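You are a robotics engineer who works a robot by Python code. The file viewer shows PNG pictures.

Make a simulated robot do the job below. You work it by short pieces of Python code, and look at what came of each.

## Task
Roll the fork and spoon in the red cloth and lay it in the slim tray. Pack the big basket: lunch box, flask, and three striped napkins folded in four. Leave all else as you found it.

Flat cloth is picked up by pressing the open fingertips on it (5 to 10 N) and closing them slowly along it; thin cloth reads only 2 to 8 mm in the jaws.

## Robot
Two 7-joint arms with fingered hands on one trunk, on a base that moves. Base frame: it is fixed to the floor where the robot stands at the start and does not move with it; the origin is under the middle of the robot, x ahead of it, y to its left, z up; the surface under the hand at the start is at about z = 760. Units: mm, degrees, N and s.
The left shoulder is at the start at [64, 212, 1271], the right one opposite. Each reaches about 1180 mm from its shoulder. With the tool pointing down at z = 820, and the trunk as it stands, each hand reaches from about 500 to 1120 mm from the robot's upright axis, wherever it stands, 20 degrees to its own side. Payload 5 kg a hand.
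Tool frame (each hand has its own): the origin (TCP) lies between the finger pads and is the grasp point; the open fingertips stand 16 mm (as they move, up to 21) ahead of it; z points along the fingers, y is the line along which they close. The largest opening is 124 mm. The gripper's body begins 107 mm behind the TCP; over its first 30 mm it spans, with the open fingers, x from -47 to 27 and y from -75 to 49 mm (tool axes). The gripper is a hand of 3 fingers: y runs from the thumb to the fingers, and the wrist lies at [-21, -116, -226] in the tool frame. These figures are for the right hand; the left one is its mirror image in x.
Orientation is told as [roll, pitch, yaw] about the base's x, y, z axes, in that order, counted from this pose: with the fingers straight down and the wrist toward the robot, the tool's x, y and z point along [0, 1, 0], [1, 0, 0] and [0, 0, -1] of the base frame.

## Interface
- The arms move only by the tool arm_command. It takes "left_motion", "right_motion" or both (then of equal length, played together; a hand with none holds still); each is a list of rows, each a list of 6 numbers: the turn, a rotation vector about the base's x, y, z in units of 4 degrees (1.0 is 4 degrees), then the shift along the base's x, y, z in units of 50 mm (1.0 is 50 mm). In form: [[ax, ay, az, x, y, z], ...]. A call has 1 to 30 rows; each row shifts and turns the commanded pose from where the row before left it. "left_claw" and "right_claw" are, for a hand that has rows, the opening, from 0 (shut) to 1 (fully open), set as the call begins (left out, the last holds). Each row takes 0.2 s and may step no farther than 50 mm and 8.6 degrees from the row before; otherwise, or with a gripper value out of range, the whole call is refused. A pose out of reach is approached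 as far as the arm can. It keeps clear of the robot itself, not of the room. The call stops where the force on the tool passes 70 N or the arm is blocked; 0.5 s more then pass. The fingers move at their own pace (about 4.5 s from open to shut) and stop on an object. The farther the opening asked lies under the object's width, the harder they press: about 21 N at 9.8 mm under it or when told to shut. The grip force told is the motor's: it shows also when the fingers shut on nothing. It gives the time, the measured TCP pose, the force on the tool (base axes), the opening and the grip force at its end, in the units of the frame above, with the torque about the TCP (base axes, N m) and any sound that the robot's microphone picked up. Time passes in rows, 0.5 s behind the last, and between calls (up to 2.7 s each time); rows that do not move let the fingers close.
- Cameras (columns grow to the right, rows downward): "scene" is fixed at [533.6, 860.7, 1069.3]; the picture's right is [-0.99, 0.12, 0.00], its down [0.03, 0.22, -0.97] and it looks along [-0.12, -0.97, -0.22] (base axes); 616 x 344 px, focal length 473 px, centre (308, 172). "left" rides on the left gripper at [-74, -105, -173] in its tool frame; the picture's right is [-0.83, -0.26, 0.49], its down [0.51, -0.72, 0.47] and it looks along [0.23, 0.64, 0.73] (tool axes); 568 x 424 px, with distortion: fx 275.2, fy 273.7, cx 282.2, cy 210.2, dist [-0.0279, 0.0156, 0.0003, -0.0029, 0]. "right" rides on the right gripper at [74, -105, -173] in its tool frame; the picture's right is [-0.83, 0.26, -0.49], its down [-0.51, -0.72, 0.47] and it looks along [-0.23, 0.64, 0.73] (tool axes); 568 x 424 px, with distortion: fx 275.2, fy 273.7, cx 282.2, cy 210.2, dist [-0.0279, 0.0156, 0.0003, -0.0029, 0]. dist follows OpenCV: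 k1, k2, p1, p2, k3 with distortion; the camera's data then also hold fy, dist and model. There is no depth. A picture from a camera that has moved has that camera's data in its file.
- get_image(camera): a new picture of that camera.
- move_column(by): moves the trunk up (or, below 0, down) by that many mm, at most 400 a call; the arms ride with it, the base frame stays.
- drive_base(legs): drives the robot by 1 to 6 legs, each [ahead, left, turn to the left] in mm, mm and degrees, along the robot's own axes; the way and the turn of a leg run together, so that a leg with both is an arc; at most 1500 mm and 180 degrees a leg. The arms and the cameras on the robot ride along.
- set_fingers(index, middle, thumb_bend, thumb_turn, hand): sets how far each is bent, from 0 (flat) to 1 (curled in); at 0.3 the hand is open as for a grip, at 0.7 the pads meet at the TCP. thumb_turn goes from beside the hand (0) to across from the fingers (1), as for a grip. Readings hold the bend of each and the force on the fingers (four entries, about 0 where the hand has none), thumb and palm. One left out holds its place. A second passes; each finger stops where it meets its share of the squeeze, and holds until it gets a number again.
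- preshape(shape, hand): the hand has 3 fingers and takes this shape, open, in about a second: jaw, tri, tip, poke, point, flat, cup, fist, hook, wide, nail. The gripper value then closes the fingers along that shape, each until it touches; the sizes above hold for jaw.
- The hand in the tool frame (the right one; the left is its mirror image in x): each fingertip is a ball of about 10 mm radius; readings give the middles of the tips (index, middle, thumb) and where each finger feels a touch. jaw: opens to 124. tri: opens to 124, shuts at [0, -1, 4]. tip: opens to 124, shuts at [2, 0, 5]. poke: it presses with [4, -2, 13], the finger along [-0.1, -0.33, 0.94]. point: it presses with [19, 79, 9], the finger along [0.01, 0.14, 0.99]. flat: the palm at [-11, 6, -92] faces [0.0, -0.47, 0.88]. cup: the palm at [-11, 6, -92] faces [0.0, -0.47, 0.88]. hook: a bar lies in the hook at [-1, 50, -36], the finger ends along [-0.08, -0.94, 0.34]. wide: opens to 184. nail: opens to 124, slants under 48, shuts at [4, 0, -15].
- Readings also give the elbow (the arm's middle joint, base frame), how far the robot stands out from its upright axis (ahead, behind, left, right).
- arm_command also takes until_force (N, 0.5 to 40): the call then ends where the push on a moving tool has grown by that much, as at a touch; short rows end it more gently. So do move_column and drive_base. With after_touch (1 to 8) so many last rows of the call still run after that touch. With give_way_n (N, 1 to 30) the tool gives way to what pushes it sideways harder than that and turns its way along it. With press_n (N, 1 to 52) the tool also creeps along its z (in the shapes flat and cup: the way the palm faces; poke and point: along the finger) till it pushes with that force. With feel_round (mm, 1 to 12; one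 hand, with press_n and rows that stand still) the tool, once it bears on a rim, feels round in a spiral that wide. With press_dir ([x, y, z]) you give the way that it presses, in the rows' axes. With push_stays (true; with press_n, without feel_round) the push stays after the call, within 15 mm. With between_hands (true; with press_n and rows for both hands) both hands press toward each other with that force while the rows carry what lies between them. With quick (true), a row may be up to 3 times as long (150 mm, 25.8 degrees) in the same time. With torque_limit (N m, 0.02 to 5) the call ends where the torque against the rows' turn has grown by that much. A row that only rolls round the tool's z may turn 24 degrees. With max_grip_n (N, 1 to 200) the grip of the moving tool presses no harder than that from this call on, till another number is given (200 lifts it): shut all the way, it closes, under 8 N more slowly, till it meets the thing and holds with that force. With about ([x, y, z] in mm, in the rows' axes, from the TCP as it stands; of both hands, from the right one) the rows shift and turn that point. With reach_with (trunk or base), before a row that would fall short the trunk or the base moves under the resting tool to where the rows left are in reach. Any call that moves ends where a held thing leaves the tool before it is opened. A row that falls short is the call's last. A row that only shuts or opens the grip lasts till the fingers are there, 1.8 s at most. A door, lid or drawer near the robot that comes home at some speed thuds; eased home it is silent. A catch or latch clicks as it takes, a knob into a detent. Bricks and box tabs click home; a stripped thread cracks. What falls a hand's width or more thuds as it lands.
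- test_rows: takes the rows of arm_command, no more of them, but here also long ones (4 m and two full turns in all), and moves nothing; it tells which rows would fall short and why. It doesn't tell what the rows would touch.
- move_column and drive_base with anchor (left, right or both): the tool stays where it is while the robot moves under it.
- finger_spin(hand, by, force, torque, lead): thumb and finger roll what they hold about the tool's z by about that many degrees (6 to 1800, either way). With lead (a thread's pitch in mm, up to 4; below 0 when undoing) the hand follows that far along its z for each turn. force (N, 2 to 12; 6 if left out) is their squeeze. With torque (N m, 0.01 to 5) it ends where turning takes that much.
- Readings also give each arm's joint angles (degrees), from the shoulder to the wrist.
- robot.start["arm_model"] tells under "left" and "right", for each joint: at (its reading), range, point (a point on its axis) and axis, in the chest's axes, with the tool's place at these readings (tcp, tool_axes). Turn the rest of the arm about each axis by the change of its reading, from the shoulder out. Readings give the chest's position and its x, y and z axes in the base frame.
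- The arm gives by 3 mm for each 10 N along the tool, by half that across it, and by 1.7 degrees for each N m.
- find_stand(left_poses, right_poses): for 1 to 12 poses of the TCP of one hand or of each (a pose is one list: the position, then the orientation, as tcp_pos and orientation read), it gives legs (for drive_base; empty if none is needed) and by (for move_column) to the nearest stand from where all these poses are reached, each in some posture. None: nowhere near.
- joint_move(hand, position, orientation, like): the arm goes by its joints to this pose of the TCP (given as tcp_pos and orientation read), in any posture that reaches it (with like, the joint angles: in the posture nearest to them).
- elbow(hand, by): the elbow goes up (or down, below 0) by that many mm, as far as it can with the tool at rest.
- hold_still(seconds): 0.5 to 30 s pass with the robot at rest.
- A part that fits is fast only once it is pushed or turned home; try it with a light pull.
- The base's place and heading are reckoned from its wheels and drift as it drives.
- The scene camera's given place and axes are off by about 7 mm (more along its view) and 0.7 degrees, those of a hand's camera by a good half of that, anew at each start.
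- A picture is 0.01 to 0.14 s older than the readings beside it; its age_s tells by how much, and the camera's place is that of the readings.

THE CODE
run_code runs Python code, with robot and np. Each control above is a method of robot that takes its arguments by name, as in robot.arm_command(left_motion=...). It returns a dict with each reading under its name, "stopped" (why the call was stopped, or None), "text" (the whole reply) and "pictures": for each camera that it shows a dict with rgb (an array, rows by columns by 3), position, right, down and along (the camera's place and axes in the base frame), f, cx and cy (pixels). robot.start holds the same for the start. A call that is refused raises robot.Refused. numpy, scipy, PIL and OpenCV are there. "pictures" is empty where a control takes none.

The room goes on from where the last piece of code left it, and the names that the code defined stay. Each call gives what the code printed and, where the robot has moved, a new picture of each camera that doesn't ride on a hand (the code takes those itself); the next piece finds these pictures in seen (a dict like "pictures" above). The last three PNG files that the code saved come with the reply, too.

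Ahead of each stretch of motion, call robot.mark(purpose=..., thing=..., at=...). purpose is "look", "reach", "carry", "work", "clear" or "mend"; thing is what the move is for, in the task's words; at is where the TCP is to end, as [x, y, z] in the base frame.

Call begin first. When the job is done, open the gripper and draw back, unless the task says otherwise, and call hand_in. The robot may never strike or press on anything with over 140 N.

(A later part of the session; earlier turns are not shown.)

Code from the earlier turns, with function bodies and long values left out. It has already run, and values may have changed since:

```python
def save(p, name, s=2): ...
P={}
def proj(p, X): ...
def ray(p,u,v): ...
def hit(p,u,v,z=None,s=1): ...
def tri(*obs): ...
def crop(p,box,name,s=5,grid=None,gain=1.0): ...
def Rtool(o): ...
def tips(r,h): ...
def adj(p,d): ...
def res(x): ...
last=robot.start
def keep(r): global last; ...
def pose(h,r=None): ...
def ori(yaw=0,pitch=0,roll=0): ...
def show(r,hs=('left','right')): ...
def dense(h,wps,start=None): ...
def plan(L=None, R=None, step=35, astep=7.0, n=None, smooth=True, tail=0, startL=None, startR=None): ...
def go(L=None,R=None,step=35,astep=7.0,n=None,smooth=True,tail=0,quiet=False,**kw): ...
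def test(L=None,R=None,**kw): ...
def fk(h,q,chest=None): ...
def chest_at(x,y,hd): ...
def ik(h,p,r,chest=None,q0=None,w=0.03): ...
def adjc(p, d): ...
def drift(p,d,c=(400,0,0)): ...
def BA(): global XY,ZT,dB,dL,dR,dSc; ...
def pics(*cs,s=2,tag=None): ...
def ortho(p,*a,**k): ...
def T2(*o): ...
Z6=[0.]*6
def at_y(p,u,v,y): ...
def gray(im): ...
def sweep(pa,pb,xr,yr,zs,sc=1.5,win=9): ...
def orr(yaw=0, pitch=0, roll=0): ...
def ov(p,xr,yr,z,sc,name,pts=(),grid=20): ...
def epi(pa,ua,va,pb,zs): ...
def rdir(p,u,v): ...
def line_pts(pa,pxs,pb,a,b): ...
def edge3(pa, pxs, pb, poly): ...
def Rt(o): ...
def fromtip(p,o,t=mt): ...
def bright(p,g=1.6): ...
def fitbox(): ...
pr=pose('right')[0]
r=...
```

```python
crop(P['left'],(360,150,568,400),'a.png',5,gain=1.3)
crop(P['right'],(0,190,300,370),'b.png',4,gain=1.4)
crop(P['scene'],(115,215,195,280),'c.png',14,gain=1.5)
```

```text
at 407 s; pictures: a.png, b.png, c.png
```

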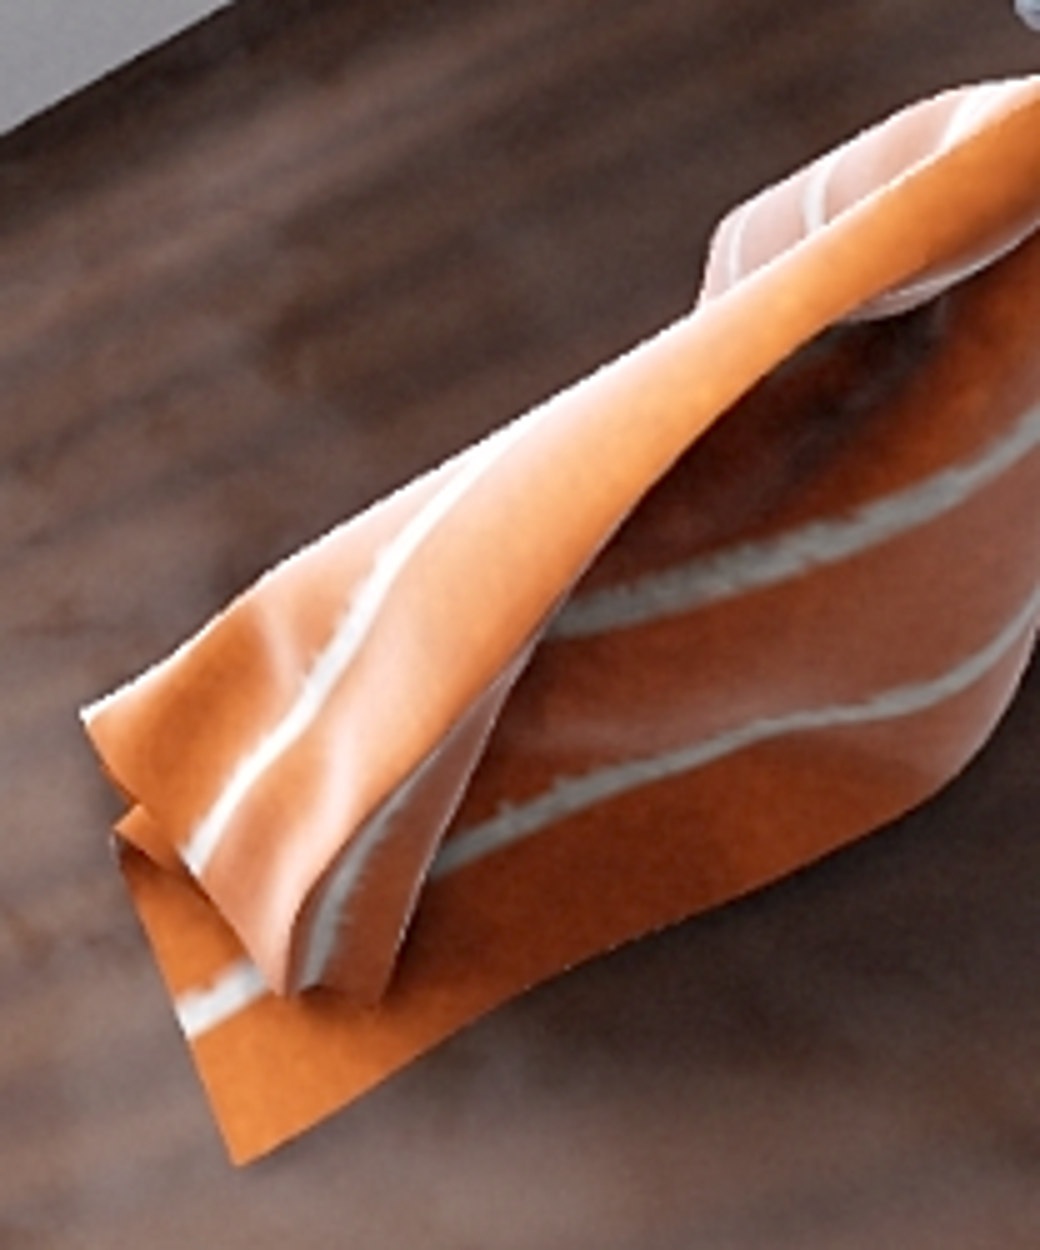

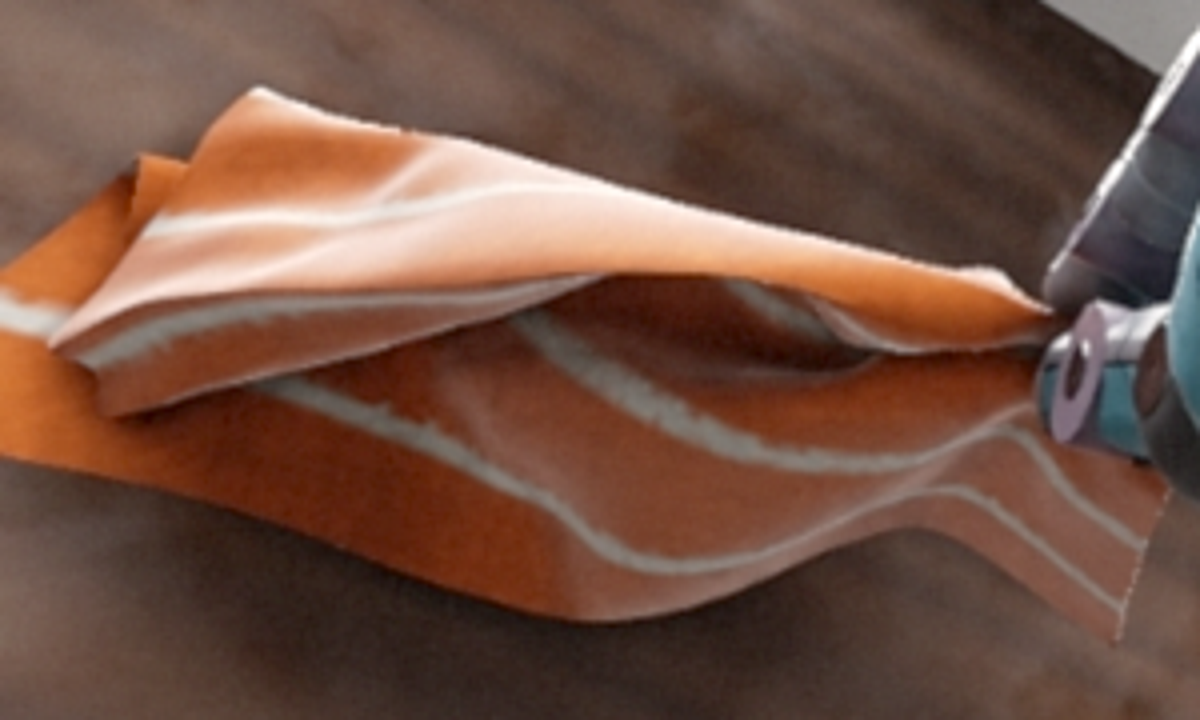

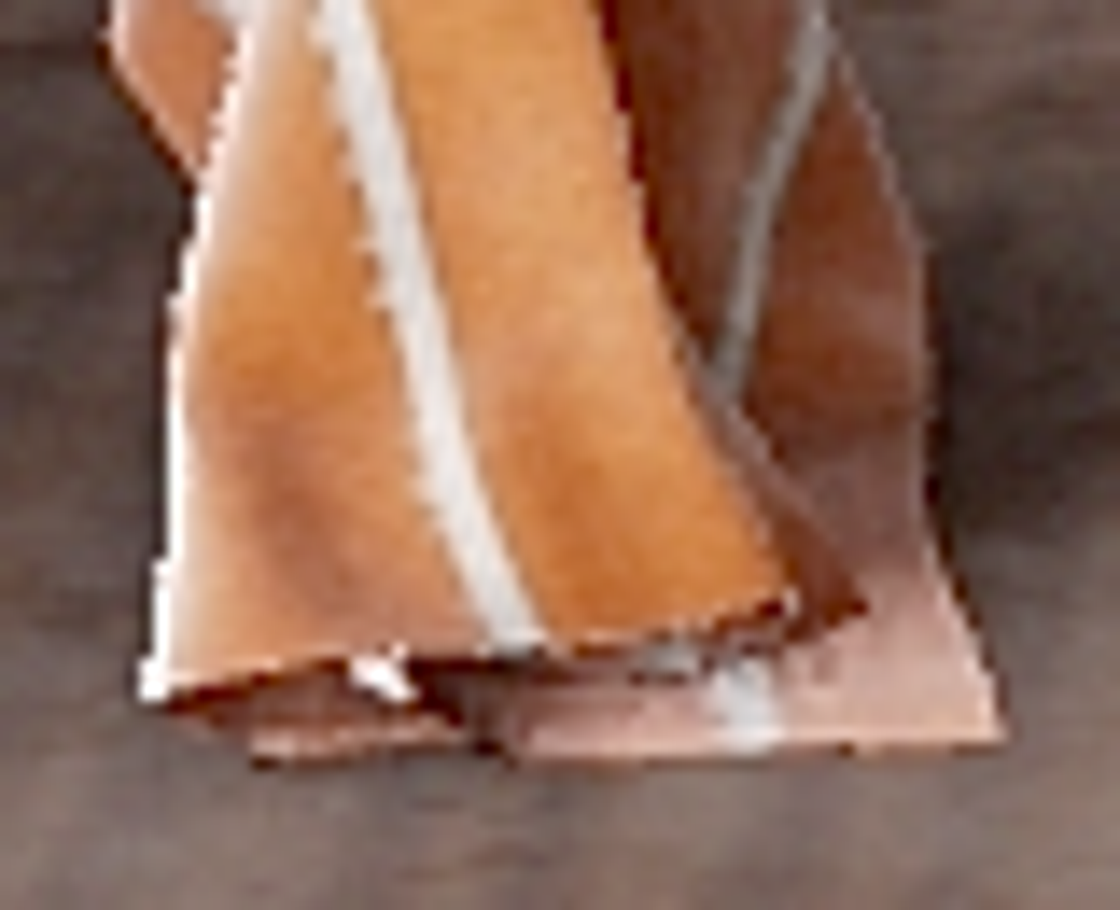

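```python
Lw=[((715,165,915),ori(0,0,-25)),((690,165,865),ori(0,0,-58))]
Rw=[((738,-50,1000),ori(5,-5)),((715,-25,1085),ori(5,-12))]
t=test(Lw,Rw)
if t['text'].startswith('every'):
    robot.mark(purpose='mend',thing='orange striped napkin: let it hang to regrip',at=[715,-25,1085])
    r=go(L=Lw,R=Rw,step=20,left_claw=0.45,tail=2)
    pics('left','right','scene',s=2)
    crop(P['scene'],(80,40,250,280),'scene.png',4,gain=1.4)
```

```text
7 rows: every row is in reach
left fingertips at the last pose, as now bent (base frame): [[696.0, 156.0, 870.0], [695.0, 169.0, 849.0], [683.0, 163.0, 862.0]]
right fingertips at the last pose, as now bent (base frame): [[716.0, -20.0, 1081.0], [718.0, -40.0, 1081.0], [701.0, -28.0, 1078.0]]
t 410.9 stopped: None base [-66.3, -108.1, 4.1]
  left [690.1, 164.3, 864.3] [-57.7, -0.3, -0.1] F [-0.1, 0.1, 0.0] w 55.9 grip 0.0 ff [0.0, 0.0, 0.0, 0.0, 0.0, 0.1] 
     q [64.4, 54.7, -55.0, 86.5, 119.7, -30.1, 4.9] elb [159.1, 492.0, 1055.9]
  right [715.2, -25.2, 1085.5] [0.0, -12.1, 4.9] F [0.2, 0.1, -0.8] w 0.0 grip 21.2 ff [0.0, 0.0, 0.1, 0.0, 0.0, 0.1] 
     q [90.5, 23.6, -59.7, 107.0, 26.9, -94.4, 60.9] elb [441.1, -450.0, 1107.1]
at 412 s; pictures: scene, left.png, right.png, scene.png
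```

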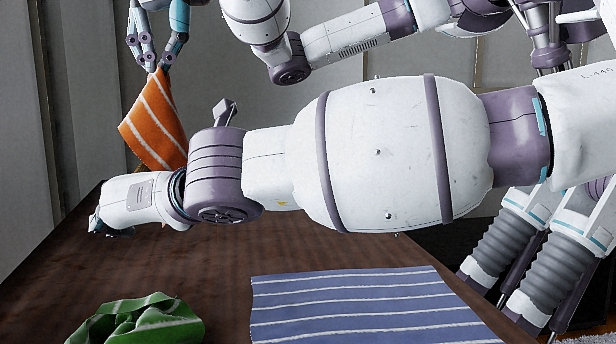

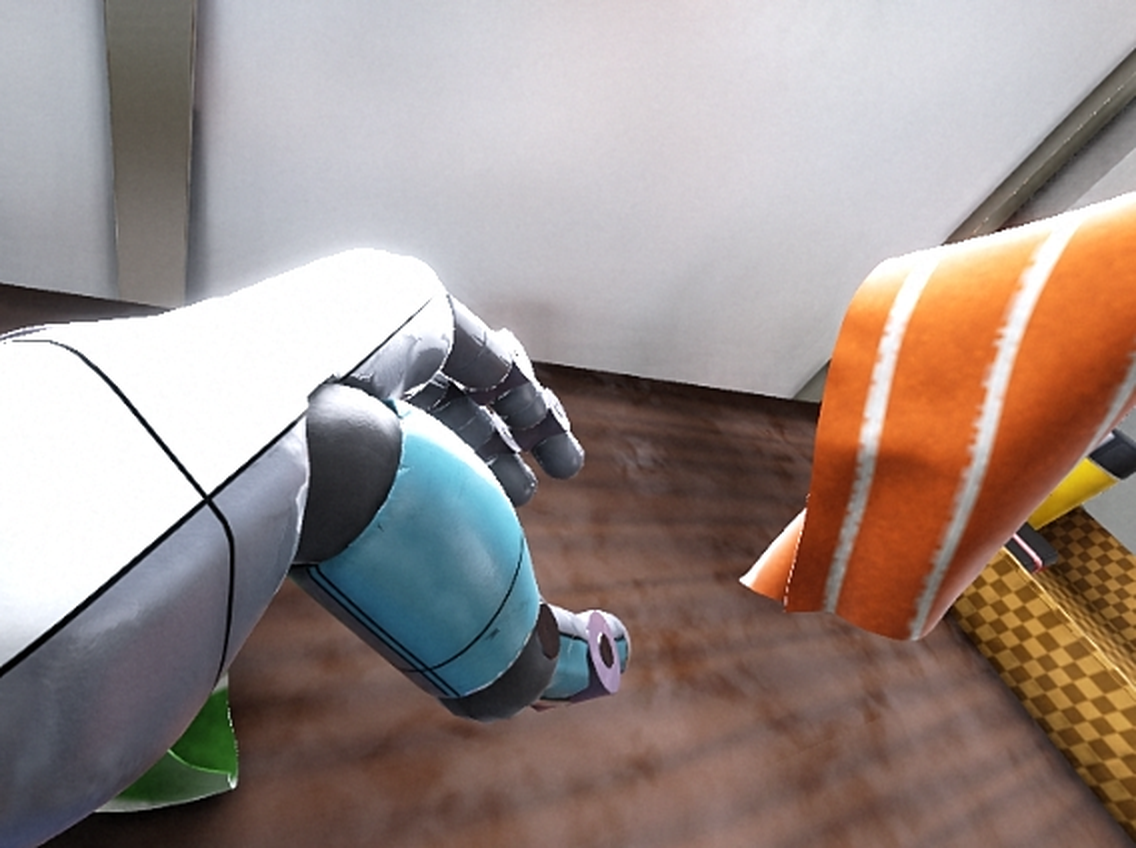

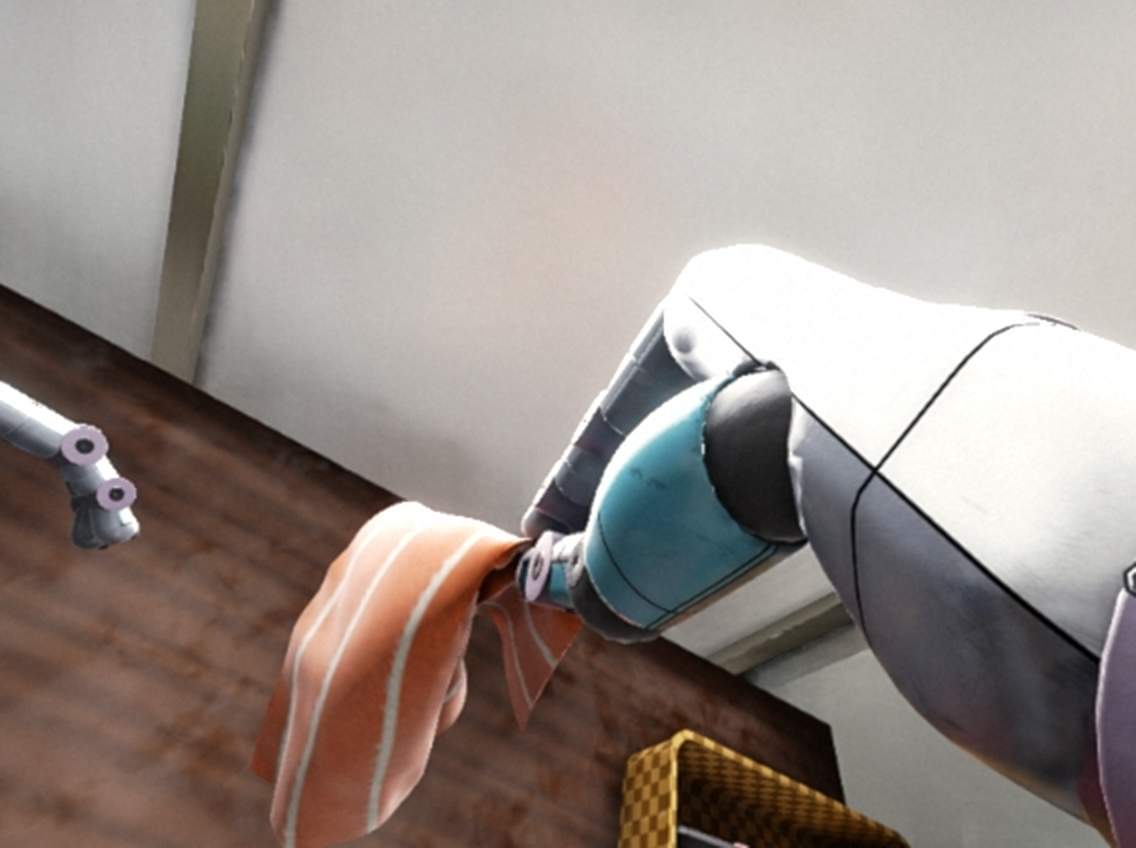

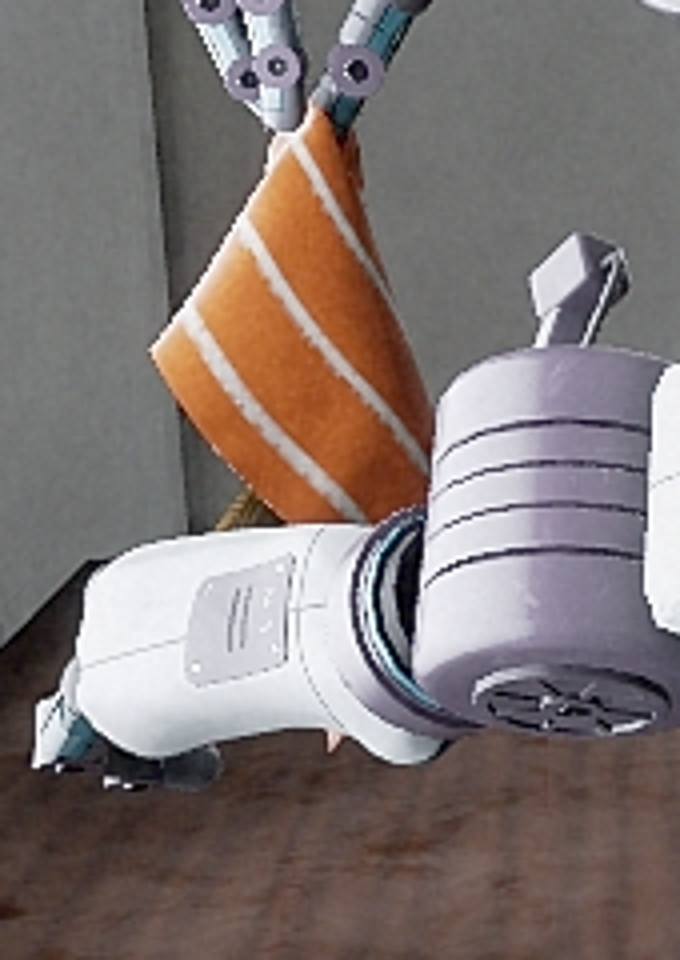

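```python
L_,R_,S_=P['left'],P['right'],P['scene']
for nm,a,b in [('A?',(740,580),(252,770)),('D?',(785,610),(252,770)),('D2',(785,610),(280,845)),('s7',(830,612),(289,845)),('s6',(914,640),(372,830))]:
    print(nm,T2((L_,*a),(R_,*b)))
print('tip scene',T2((L_,740,580),(S_,2*(80+333/4),2*(40+750/4))),T2((L_,785,610),(S_,2*(80+333/4),2*(40+750/4))))
print('side',T2((L_,880,265),(S_,2*(80+152/4),2*(40+352/4))),T2((R_,400,503),(S_,2*(80+152/4),2*(40+352/4))))
crop(L_,(350,90,568,340),'a.png',4,gain=1.3)
crop(R_,(110,240,310,424),'b.png',5,gain=1.3)
print(L_['position'],R_['position'])
```

```text
A? (array([682.9,  17.5, 814.7]), array([11.9, 11.9]))
D? (array([667.8,  15.7, 831.4]), array([0.8, 0.8]))
D2 (array([663.7, -20.2, 804.8]), array([15.8, 15.8]))
s7 (array([655.6, -22.8, 828.8]), array([10.4, 10.4]))
s6 (array([652.1, -60.2, 844.7]), array([11.2, 11.2]))
tip scene (array([714.8, -23.3, 783.1]), array([2.5, 2.5])) (array([714.7, -84.7, 760.3]), array([14.6, 14.6]))
side (array([775. ,  10.9, 978.8]), array([0.5, 0.5])) (array([768. ,  33. , 979.9]), array([1.4, 1.4]))
[ 589.10519788  267.65007026 1018.36979485] [ 570.06000837   32.82077956 1233.3577463 ]
at 412 s; pictures: a.png, b.png
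```

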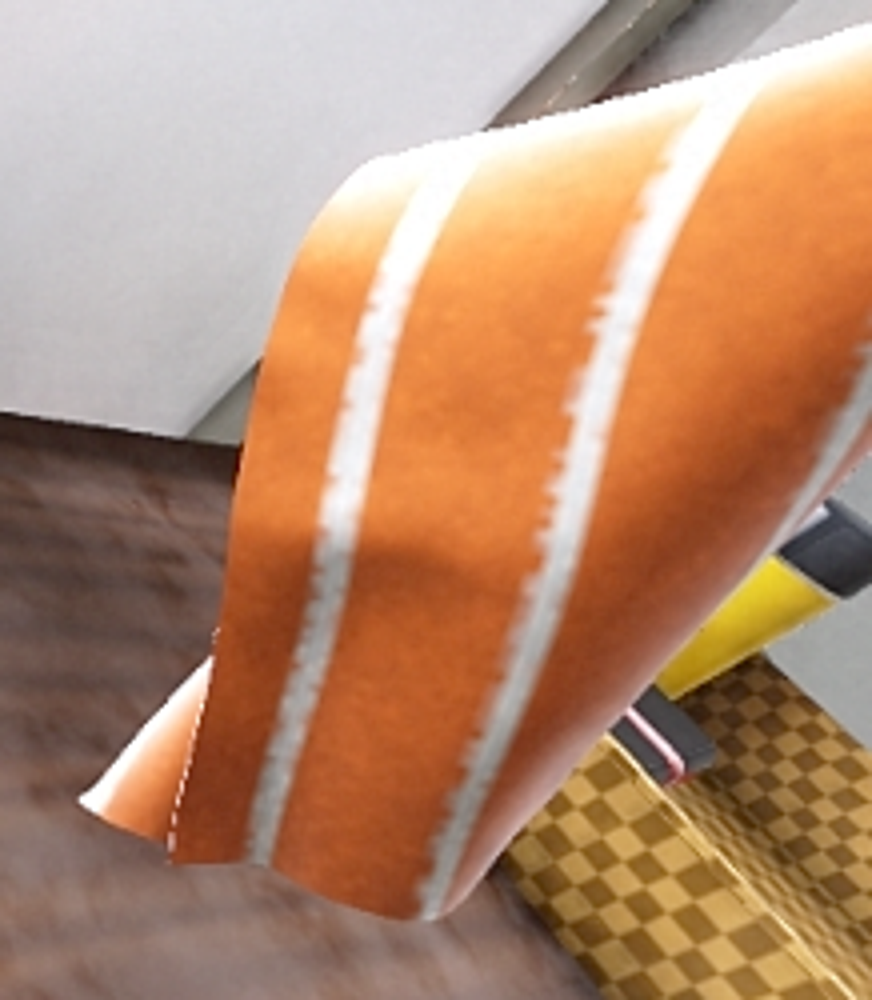

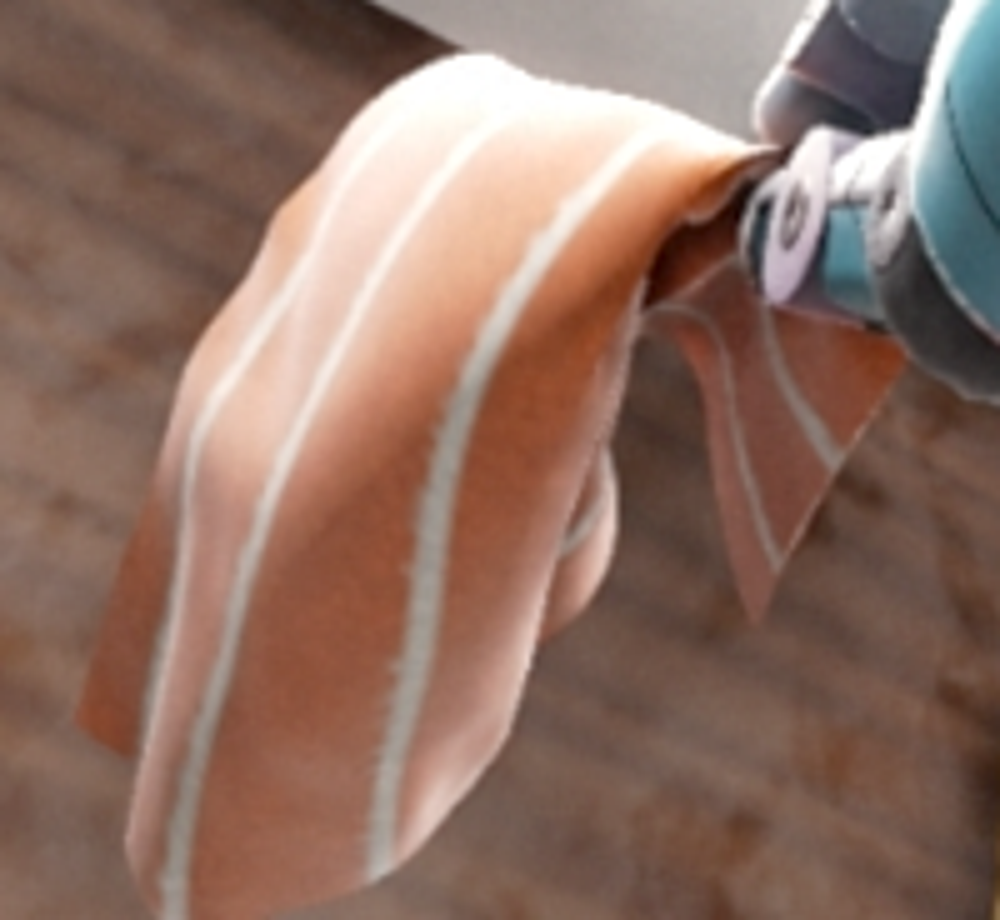

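```python
pin=np.array([714,-25,1082])
def onsphere(p,u,v,c,Rr):
    o,d=ray(p,u/2,v/2); b=d@(o-c); t=-b+np.sqrt(b*b-((o-c)@(o-c)-Rr*Rr)); return (o+t*d).round()
print(np.linalg.norm(np.array([668,16,831])-pin),np.linalg.norm(np.array([715,-23,783])-pin))
for nm,u,v,Rr in [('s6',289,862,250),('s5',372,830,252),('sil',422,775,256),('lobe2',455,725,262),('lobe2b',466,690,240),('B',522,728,120)]:
    print(nm,onsphere(R_,u,v,pin,Rr))
print('s6 left',onsphere(L_,914,640,pin,250), hit(L_,914,640,845,2))
for yaw in (-30,-50,-70,-90):
    for p in [(715,-25,1120),(760,0,1120),(760,-150,1120)]:
        print(yaw,p,ik('right',np.array(p,float),ori(yaw,-5)))
for az in (-45,-20,0,20):
    print('L',az,ik('left',np.array([700,0,880.]),ori(az+90,0,-70)))
```

```text
258.45309052127817 299.00836108711076
s6 [636. -26. 844.]
s5 [665. -62. 838.]
sil [704. -79. 832.]
lobe2 [742. -89. 829.]
lobe2b [757. -80. 852.]
B [694. -77. 976.]
s6 left [640. -55. 845.] [640.29603323 -55.16018584 845.        ]
-30 (715, -25, 1120) (array([ 134.,   17., -107.,   95.,   68.,  -92.,  111.]), 0.0, array([ 461., -392., 1418.]))
-30 (760, 0, 1120) (array([ 131.,   13., -105.,   85.,   67.,  -91.,  106.]), 0.0, array([ 471., -359., 1399.]))
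-30 (760, -150, 1120) (array([ 130.,   30., -103.,   97.,   61.,  -91.,  101.]), 0.0, array([ 442., -498., 1379.]))
-50 (715, -25, 1120) (array([ 139.,    9., -115.,   87.,   82.,  -97.,  126.]), 0.0, array([ 453., -331., 1455.]))
-50 (760, 0, 1120) (array([ 135.,    5., -114.,   76.,   80.,  -96.,  120.]), 0.0, array([ 462., -296., 1431.]))
-50 (760, -150, 1120) (array([ 136.,   23., -113.,   90.,   73.,  -96.,  118.]), 0.0, array([ 447., -440., 1427.]))
-70 (715, -25, 1120) (array([ 141.,    2., -122.,   77.,   96., -101.,  138.]), 0.0, array([ 445., -276., 1468.]))
-70 (760, 0, 1120) (array([ 137.,   -2., -121.,   65.,   93., -102.,  131.]), 0.0, array([ 453., -238., 1437.]))
-70 (760, -150, 1120) (array([ 139.,   15., -121.,   81.,   87., -100.,  132.]), 0.0, array([ 450., -381., 1454.]))
-90 (715, -25, 1120) (array([ 140.,   -3., -127.,   66.,  110., -106.,  148.]), 0.0, array([ 441., -231., 1462.]))
-90 (760, 0, 1120) (array([ 135.,   -8., -126.,   51.,  106., -109.,  140.]), 0.0, array([ 448., -188., 1419.]))
-90 (760, -150, 1120) (array([ 140.,    9., -127.,   71.,  101., -105.,  143.]), 0.0, array([ 452., -329., 1459.]))
L -45 (array([ 73.,  45., -82., 110., 158.,  54., -11.]), 0.1, array([ 231.,  437., 1038.]))
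L -20 (array([ 33.,   8., -29., 108., 137.,  59., -51.]), 0.0, array([ 77., 158., 806.]))
L 0 (array([ 37.,   1., -33., 101., 121.,  78., -38.]), 0.0, array([115., 101., 812.]))
L 20 (array([ 43.,  -8., -33.,  89., 109.,  94., -30.]), 0.0, array([161.,  33., 834.]))
at 412 s; pictures: none, as the robot has not moved
```

```python
Lw=[((695,105,893),ori(0,0,-75))]
Rw=[((760,-10,1145),ori(46,-12))]
t=test(Lw,Rw)
if t['text'].startswith('every'):
    robot.mark(purpose='mend',thing='orange striped napkin: present a corner to the left hand',at=[695,105,893])
    r=go(L=Lw,R=Rw,n=9,left_claw=0.36,tail=3)
    pics('left','right','scene',s=2)
    crop(P['scene'],(60,20,230,260),'scene.png',4,gain=1.4)
```

```text
5 rows: every row is in reach
left fingertips at the last pose, as now bent (base frame): [[732.0, 98.0, 901.0], [732.0, 105.0, 877.0], [656.0, 102.0, 893.0]]
right fingertips at the last pose, as now bent (base frame): [[757.0, -6.0, 1141.0], [772.0, -19.0, 1141.0], [751.0, -23.0, 1137.0]]
t 415.7 stopped: None base [-66.3, -108.0, 4.1]
  left [695.1, 105.4, 893.5] [-75.1, 0.0, 0.2] F [-0.2, 0.3, -0.4] w 45.0 grip 0.0 ff [0.0, 0.1, 0.0, 0.0, 0.1, 0.1] 
     q [57.3, 47.7, -45.6, 85.4, 133.2, -31.3, -1.5] elb [159.0, 454.9, 998.0]
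  right [760.2, -9.9, 1145.1] [0.2, -12.0, 46.0] F [0.6, 0.5, -0.4] w 0.0 grip 21.2 ff [0.0, 0.0, 0.0, 0.0, 0.0, 0.1] 
     q [95.4, 26.5, -53.7, 93.6, 60.5, -69.9, 14.9] elb [447.0, -474.1, 1148.0]
at 417 s; pictures: scene, left.png, right.png, scene.png
```

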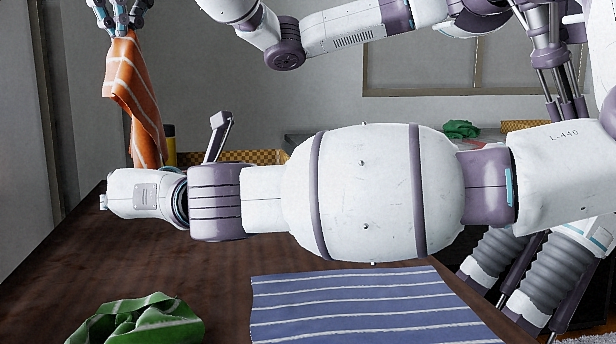

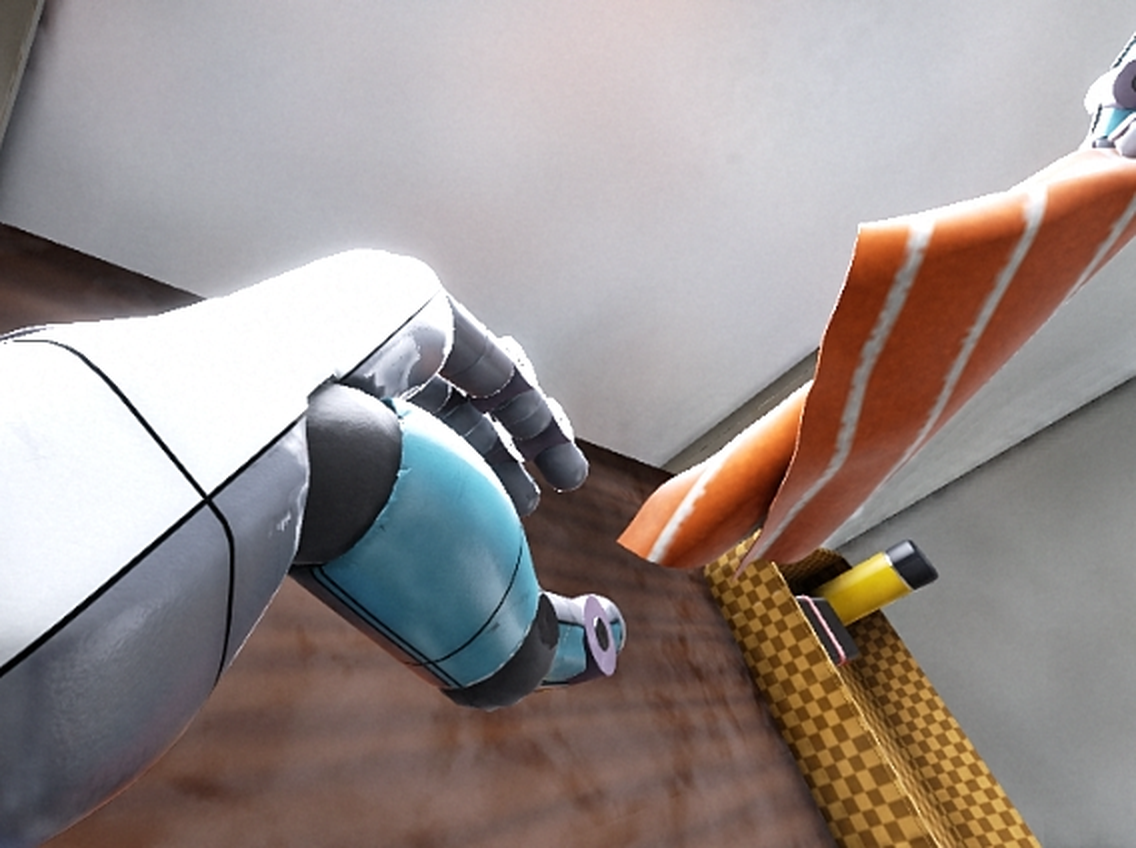

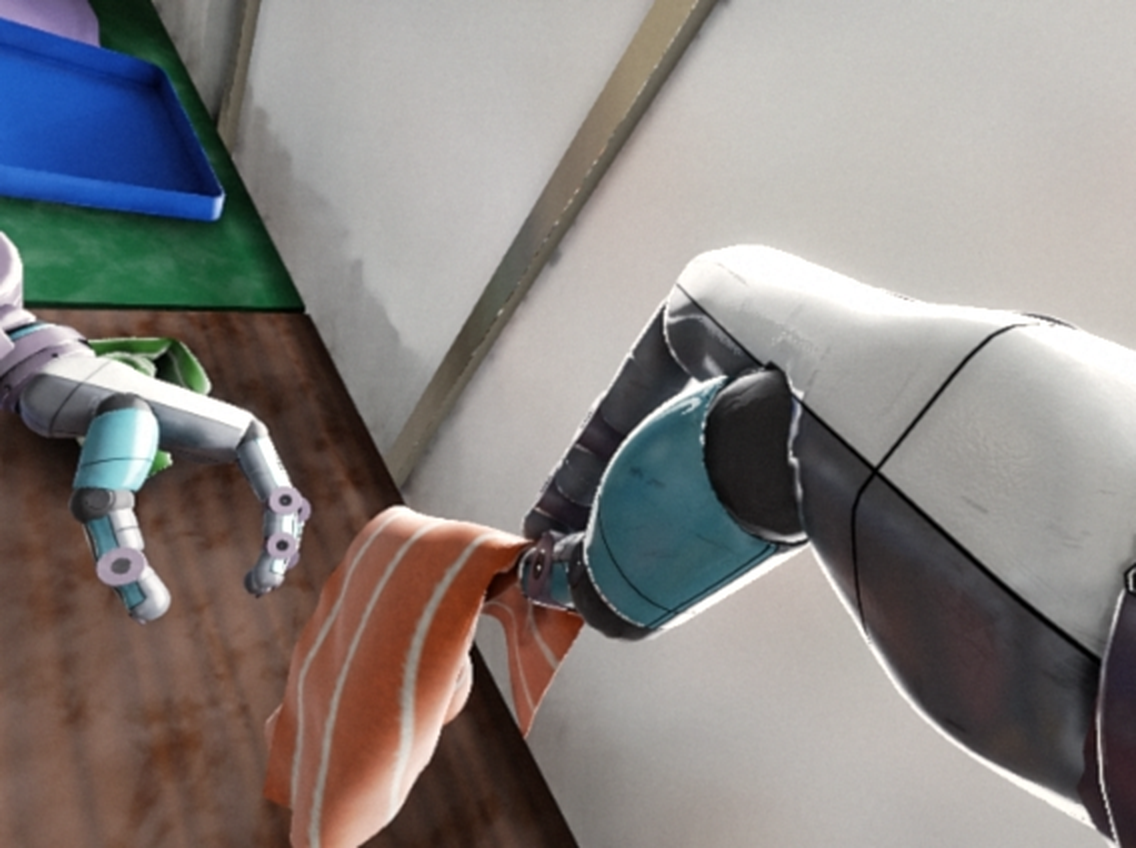

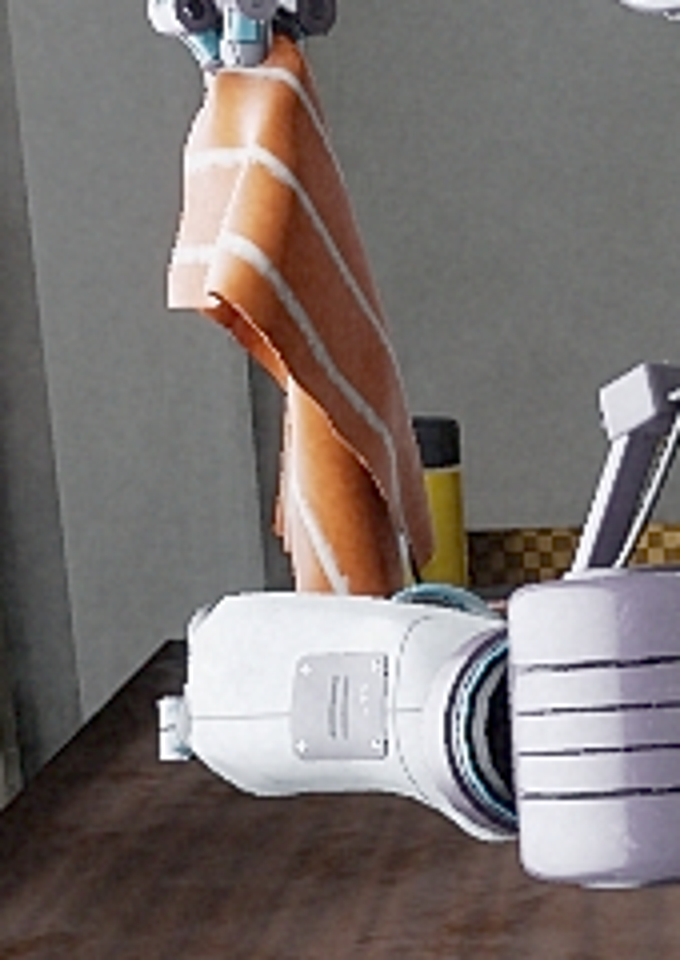

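```python
L_,R_,S_=P['left'],P['right'],P['scene']; PI=dict(P)
pin=np.array([759,-11,1142])
print('D',T2((L_,735,580),(R_,265,797)))
print('s7',T2((L_,753,563),(R_,298,830)))
print('D edge',T2((L_,797,440),(R_,267,722)),T2((L_,775,500),(R_,267,722)))
print('bulge',T2((L_,860,225),(R_,395,507)))
for Rr in (290,299,305): print('A',onsphere(L_,617,543,pin,Rr))
crop(L_,(290,170,450,310),'a.png',7,gain=1.3)
crop(R_,(110,300,250,424),'b.png',7,gain=1.3)
```

```text
D (array([696.1, -27.6, 897.1]), array([2., 2.]))
s7 (array([707. , -50.9, 902. ]), array([1.6, 1.6]))
D edge (array([705.8,   5.3, 966.3]), array([15.7, 15.7])) (array([700.4,   3.6, 944.7]), array([4.3, 4.3]))
bulge (array([ 752.6,   62.1, 1045. ]), array([1.4, 1.4]))
A [737.   1. 853.]
A [746. -15. 843.]
A [751. -24. 837.]
at 417 s; pictures: a.png, b.png
```

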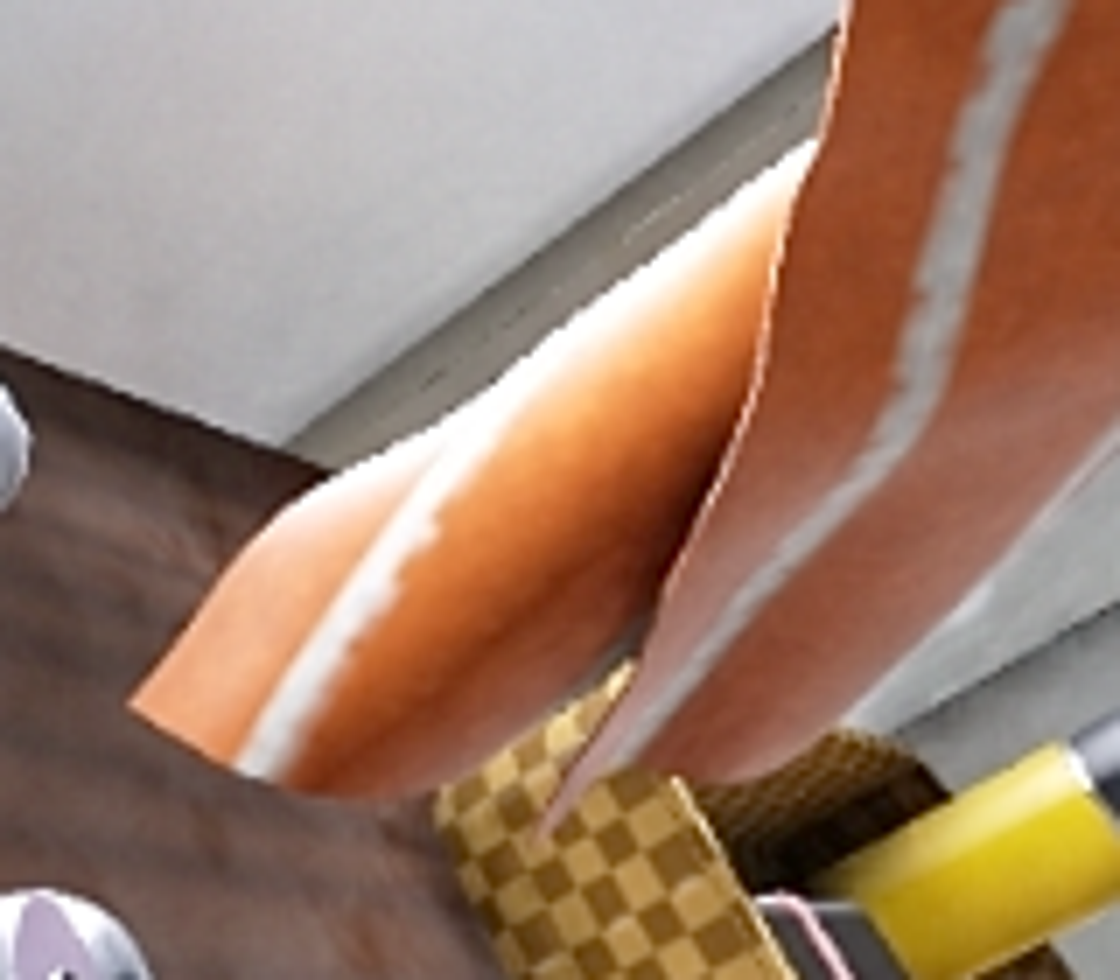

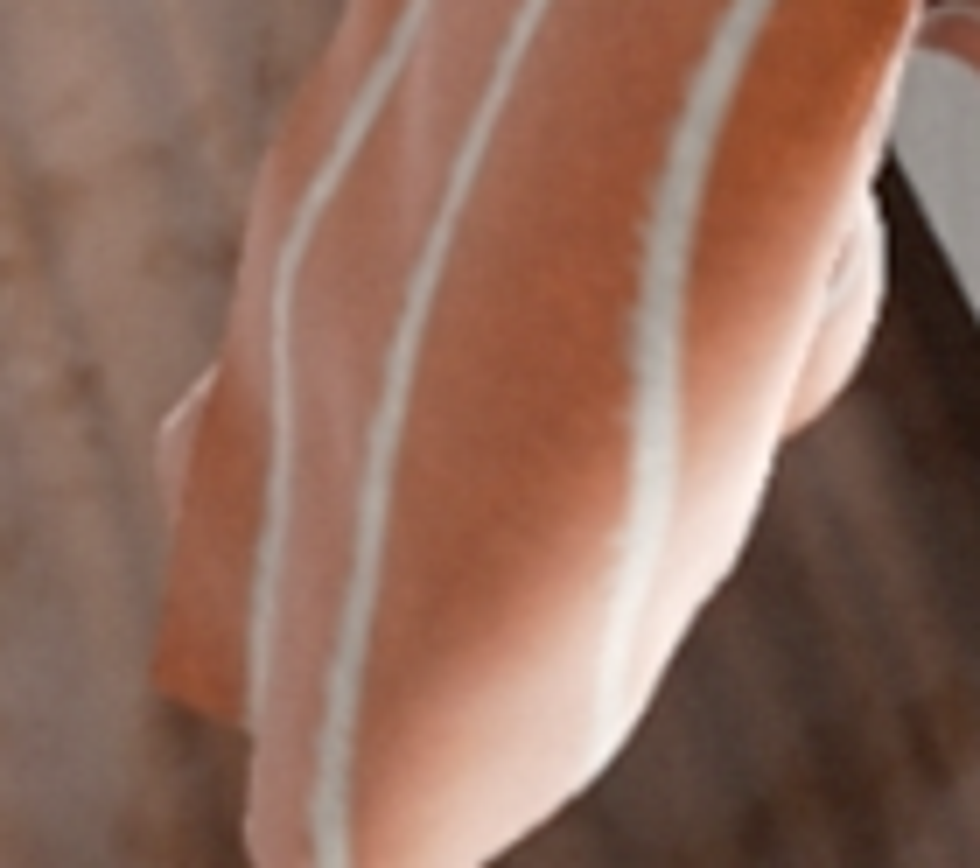

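```python
print('A',T2((L_,617,543),(R_,265,723)))
robot.mark(purpose='mend',thing='orange striped napkin: take a corner',at=[698,-27,927])
r=go(L=[((697,30,918),ori(0,0,-77)),((698,-26,926),ori(0,0,-78))],step=[22,14],left_claw=0.29,tail=1)
pics('left','right',s=2)
tl=tips(last,'left'); print(tl)
crop(P['left'],(220,150,420,360),'scene.png',5,gain=1.3)
```

```text
A (array([720. ,  18.9, 864.2]), array([6.1, 6.1]))
t 418.9 stopped: None base [-66.3, -108.0, 4.1]
  left [697.0, -26.1, 925.9] [-78.2, 0.0, 0.0] F [-0.3, -0.2, -0.3] w 36.9 grip 0.1 ff [0.1, 0.0, 0.0, 0.1, 0.0, 0.0] 
     q [64.0, 43.3, -56.6, 92.3, 126.7, -18.0, 9.8] elb [205.0, 428.1, 1001.1]
[[724.2        -32.91659983 934.0788732 ]
 [724.9        -28.07304786 908.93806962]
 [668.5        -29.27327485 925.44138611]]
at 419 s; pictures: scene, left.png, right.png, scene.png
```

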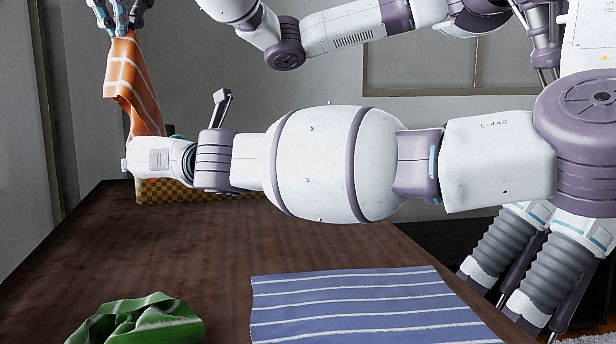

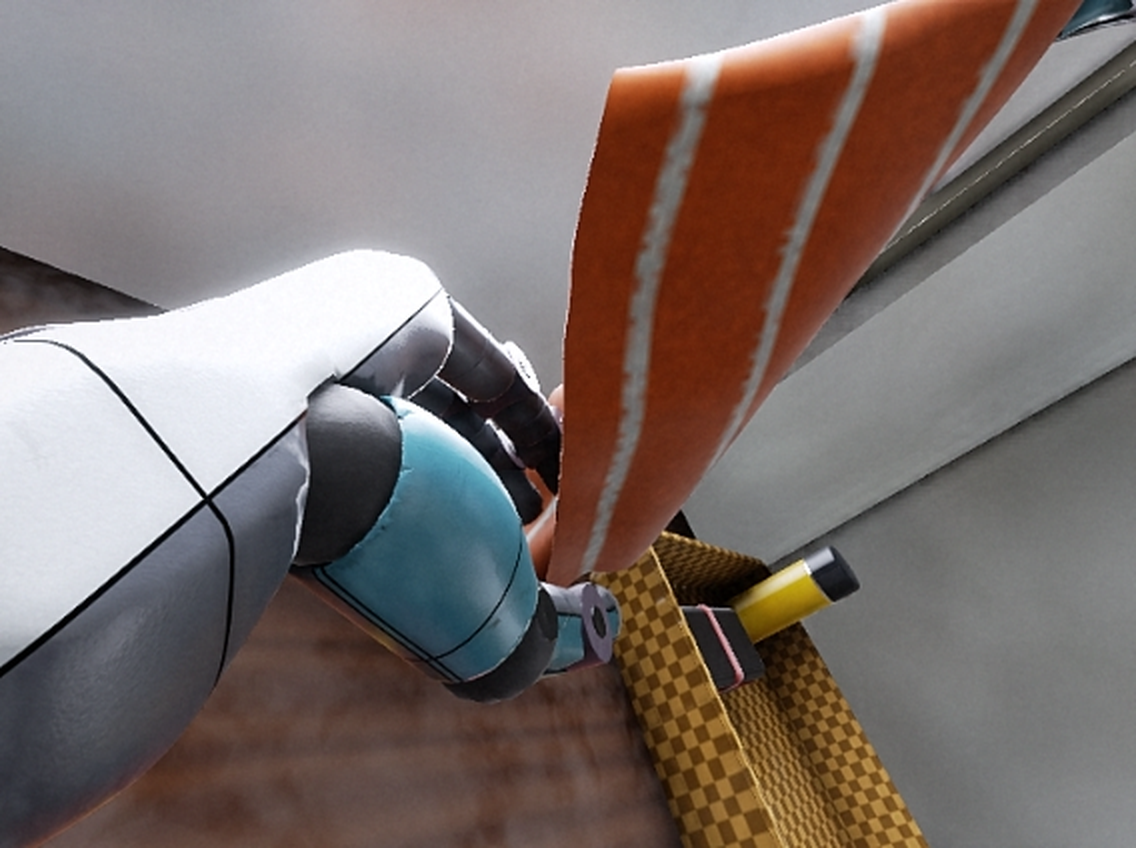

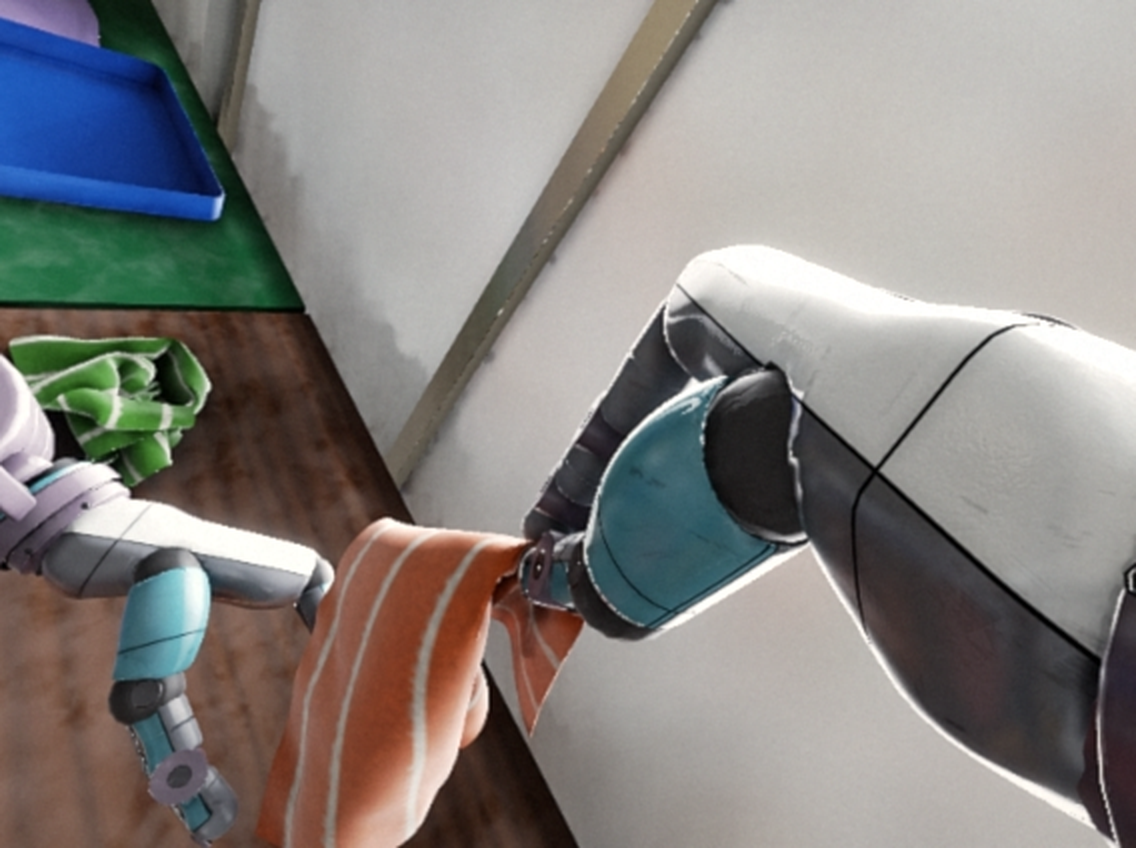

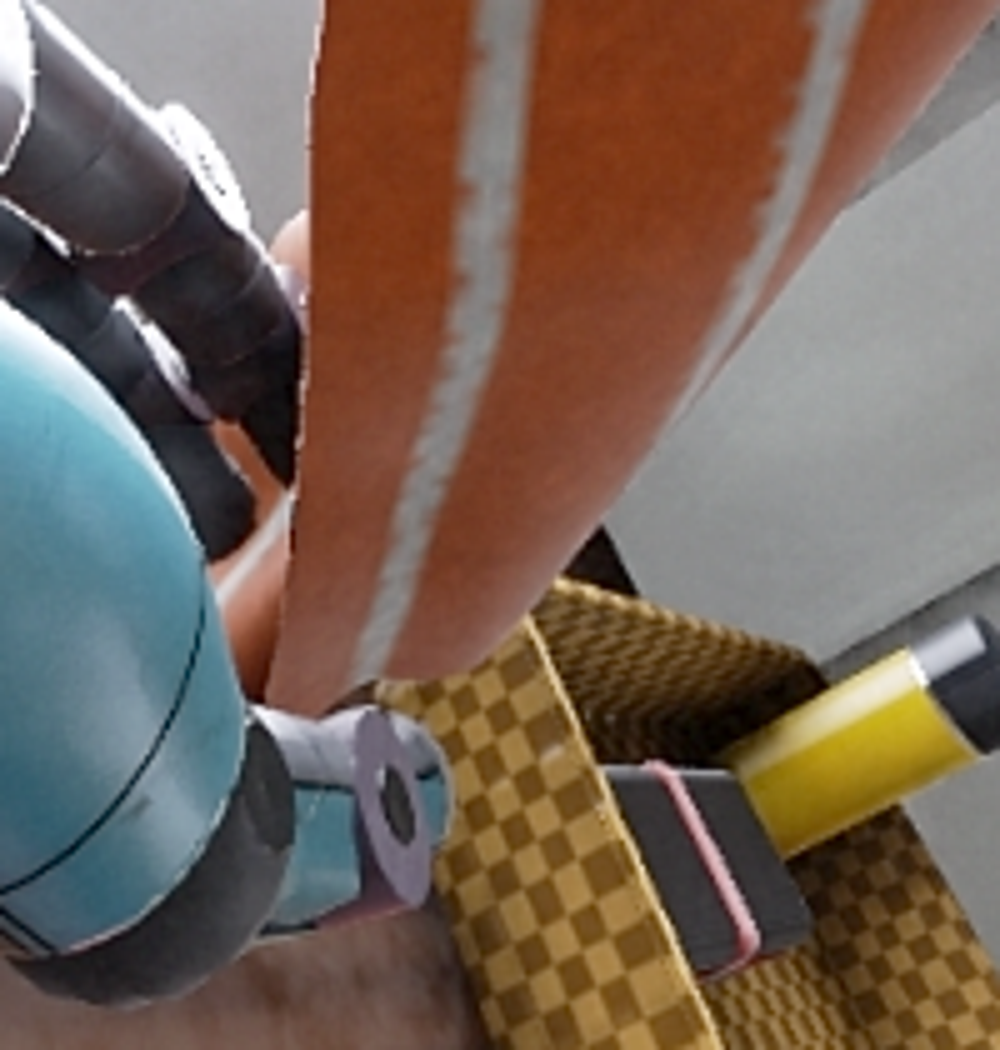

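```python
L_,R_=P['left'],P['right']
print(edge3(R_,[(257,832),(266,795),(280,745),(293,690)],L_,[(540,650),(549,580),(558,480),(563,380),(575,230),(600,120)]).round(1))
print(edge3(R_,[(290,845),(294,790),(305,720)],L_,[(570,610),(585,570),(605,510),(630,430),(640,320),(660,220),(700,80)]).round(1))
```

```text
[[ 6.894e+02 -4.160e+01  9.057e+02  1.000e-01]
 [ 6.935e+02 -2.840e+01  9.217e+02  1.000e-01]
 [ 6.998e+02 -1.110e+01  9.427e+02  1.000e-01]
 [ 7.061e+02  8.400e+00  9.654e+02  0.000e+00]]
[[ 6.989e+02 -5.530e+01  9.211e+02  1.000e-01]
 [ 6.998e+02 -3.450e+01  9.469e+02  2.000e-01]
 [ 7.038e+02 -1.020e+01  9.793e+02  1.000e-01]]
at 419 s; pictures: none, as the robot has not moved
```

```python
r=go(L=[((695,-42,932),ori(0,0,-78))],n=3,tail=6,left_claw=0)
pics('left','right',s=2)
crop(P['left'],(220,150,420,360),'scene.png',5,gain=1.3)
```

```text
t 421.8 stopped: None base [-66.3, -108.0, 4.1]
  left [695.4, -41.3, 932.1] [-77.8, -0.2, 0.1] F [-0.1, 0.0, -0.2] w 0.0 grip 20.7 ff [0.0, 0.0, 0.1, 0.0, 0.0, 0.1] 
     q [66.2, 43.4, -59.6, 93.7, 124.7, -15.4, 12.8] elb [214.0, 428.9, 1009.0]
at 422 s; pictures: scene, left.png, right.png, scene.png
```

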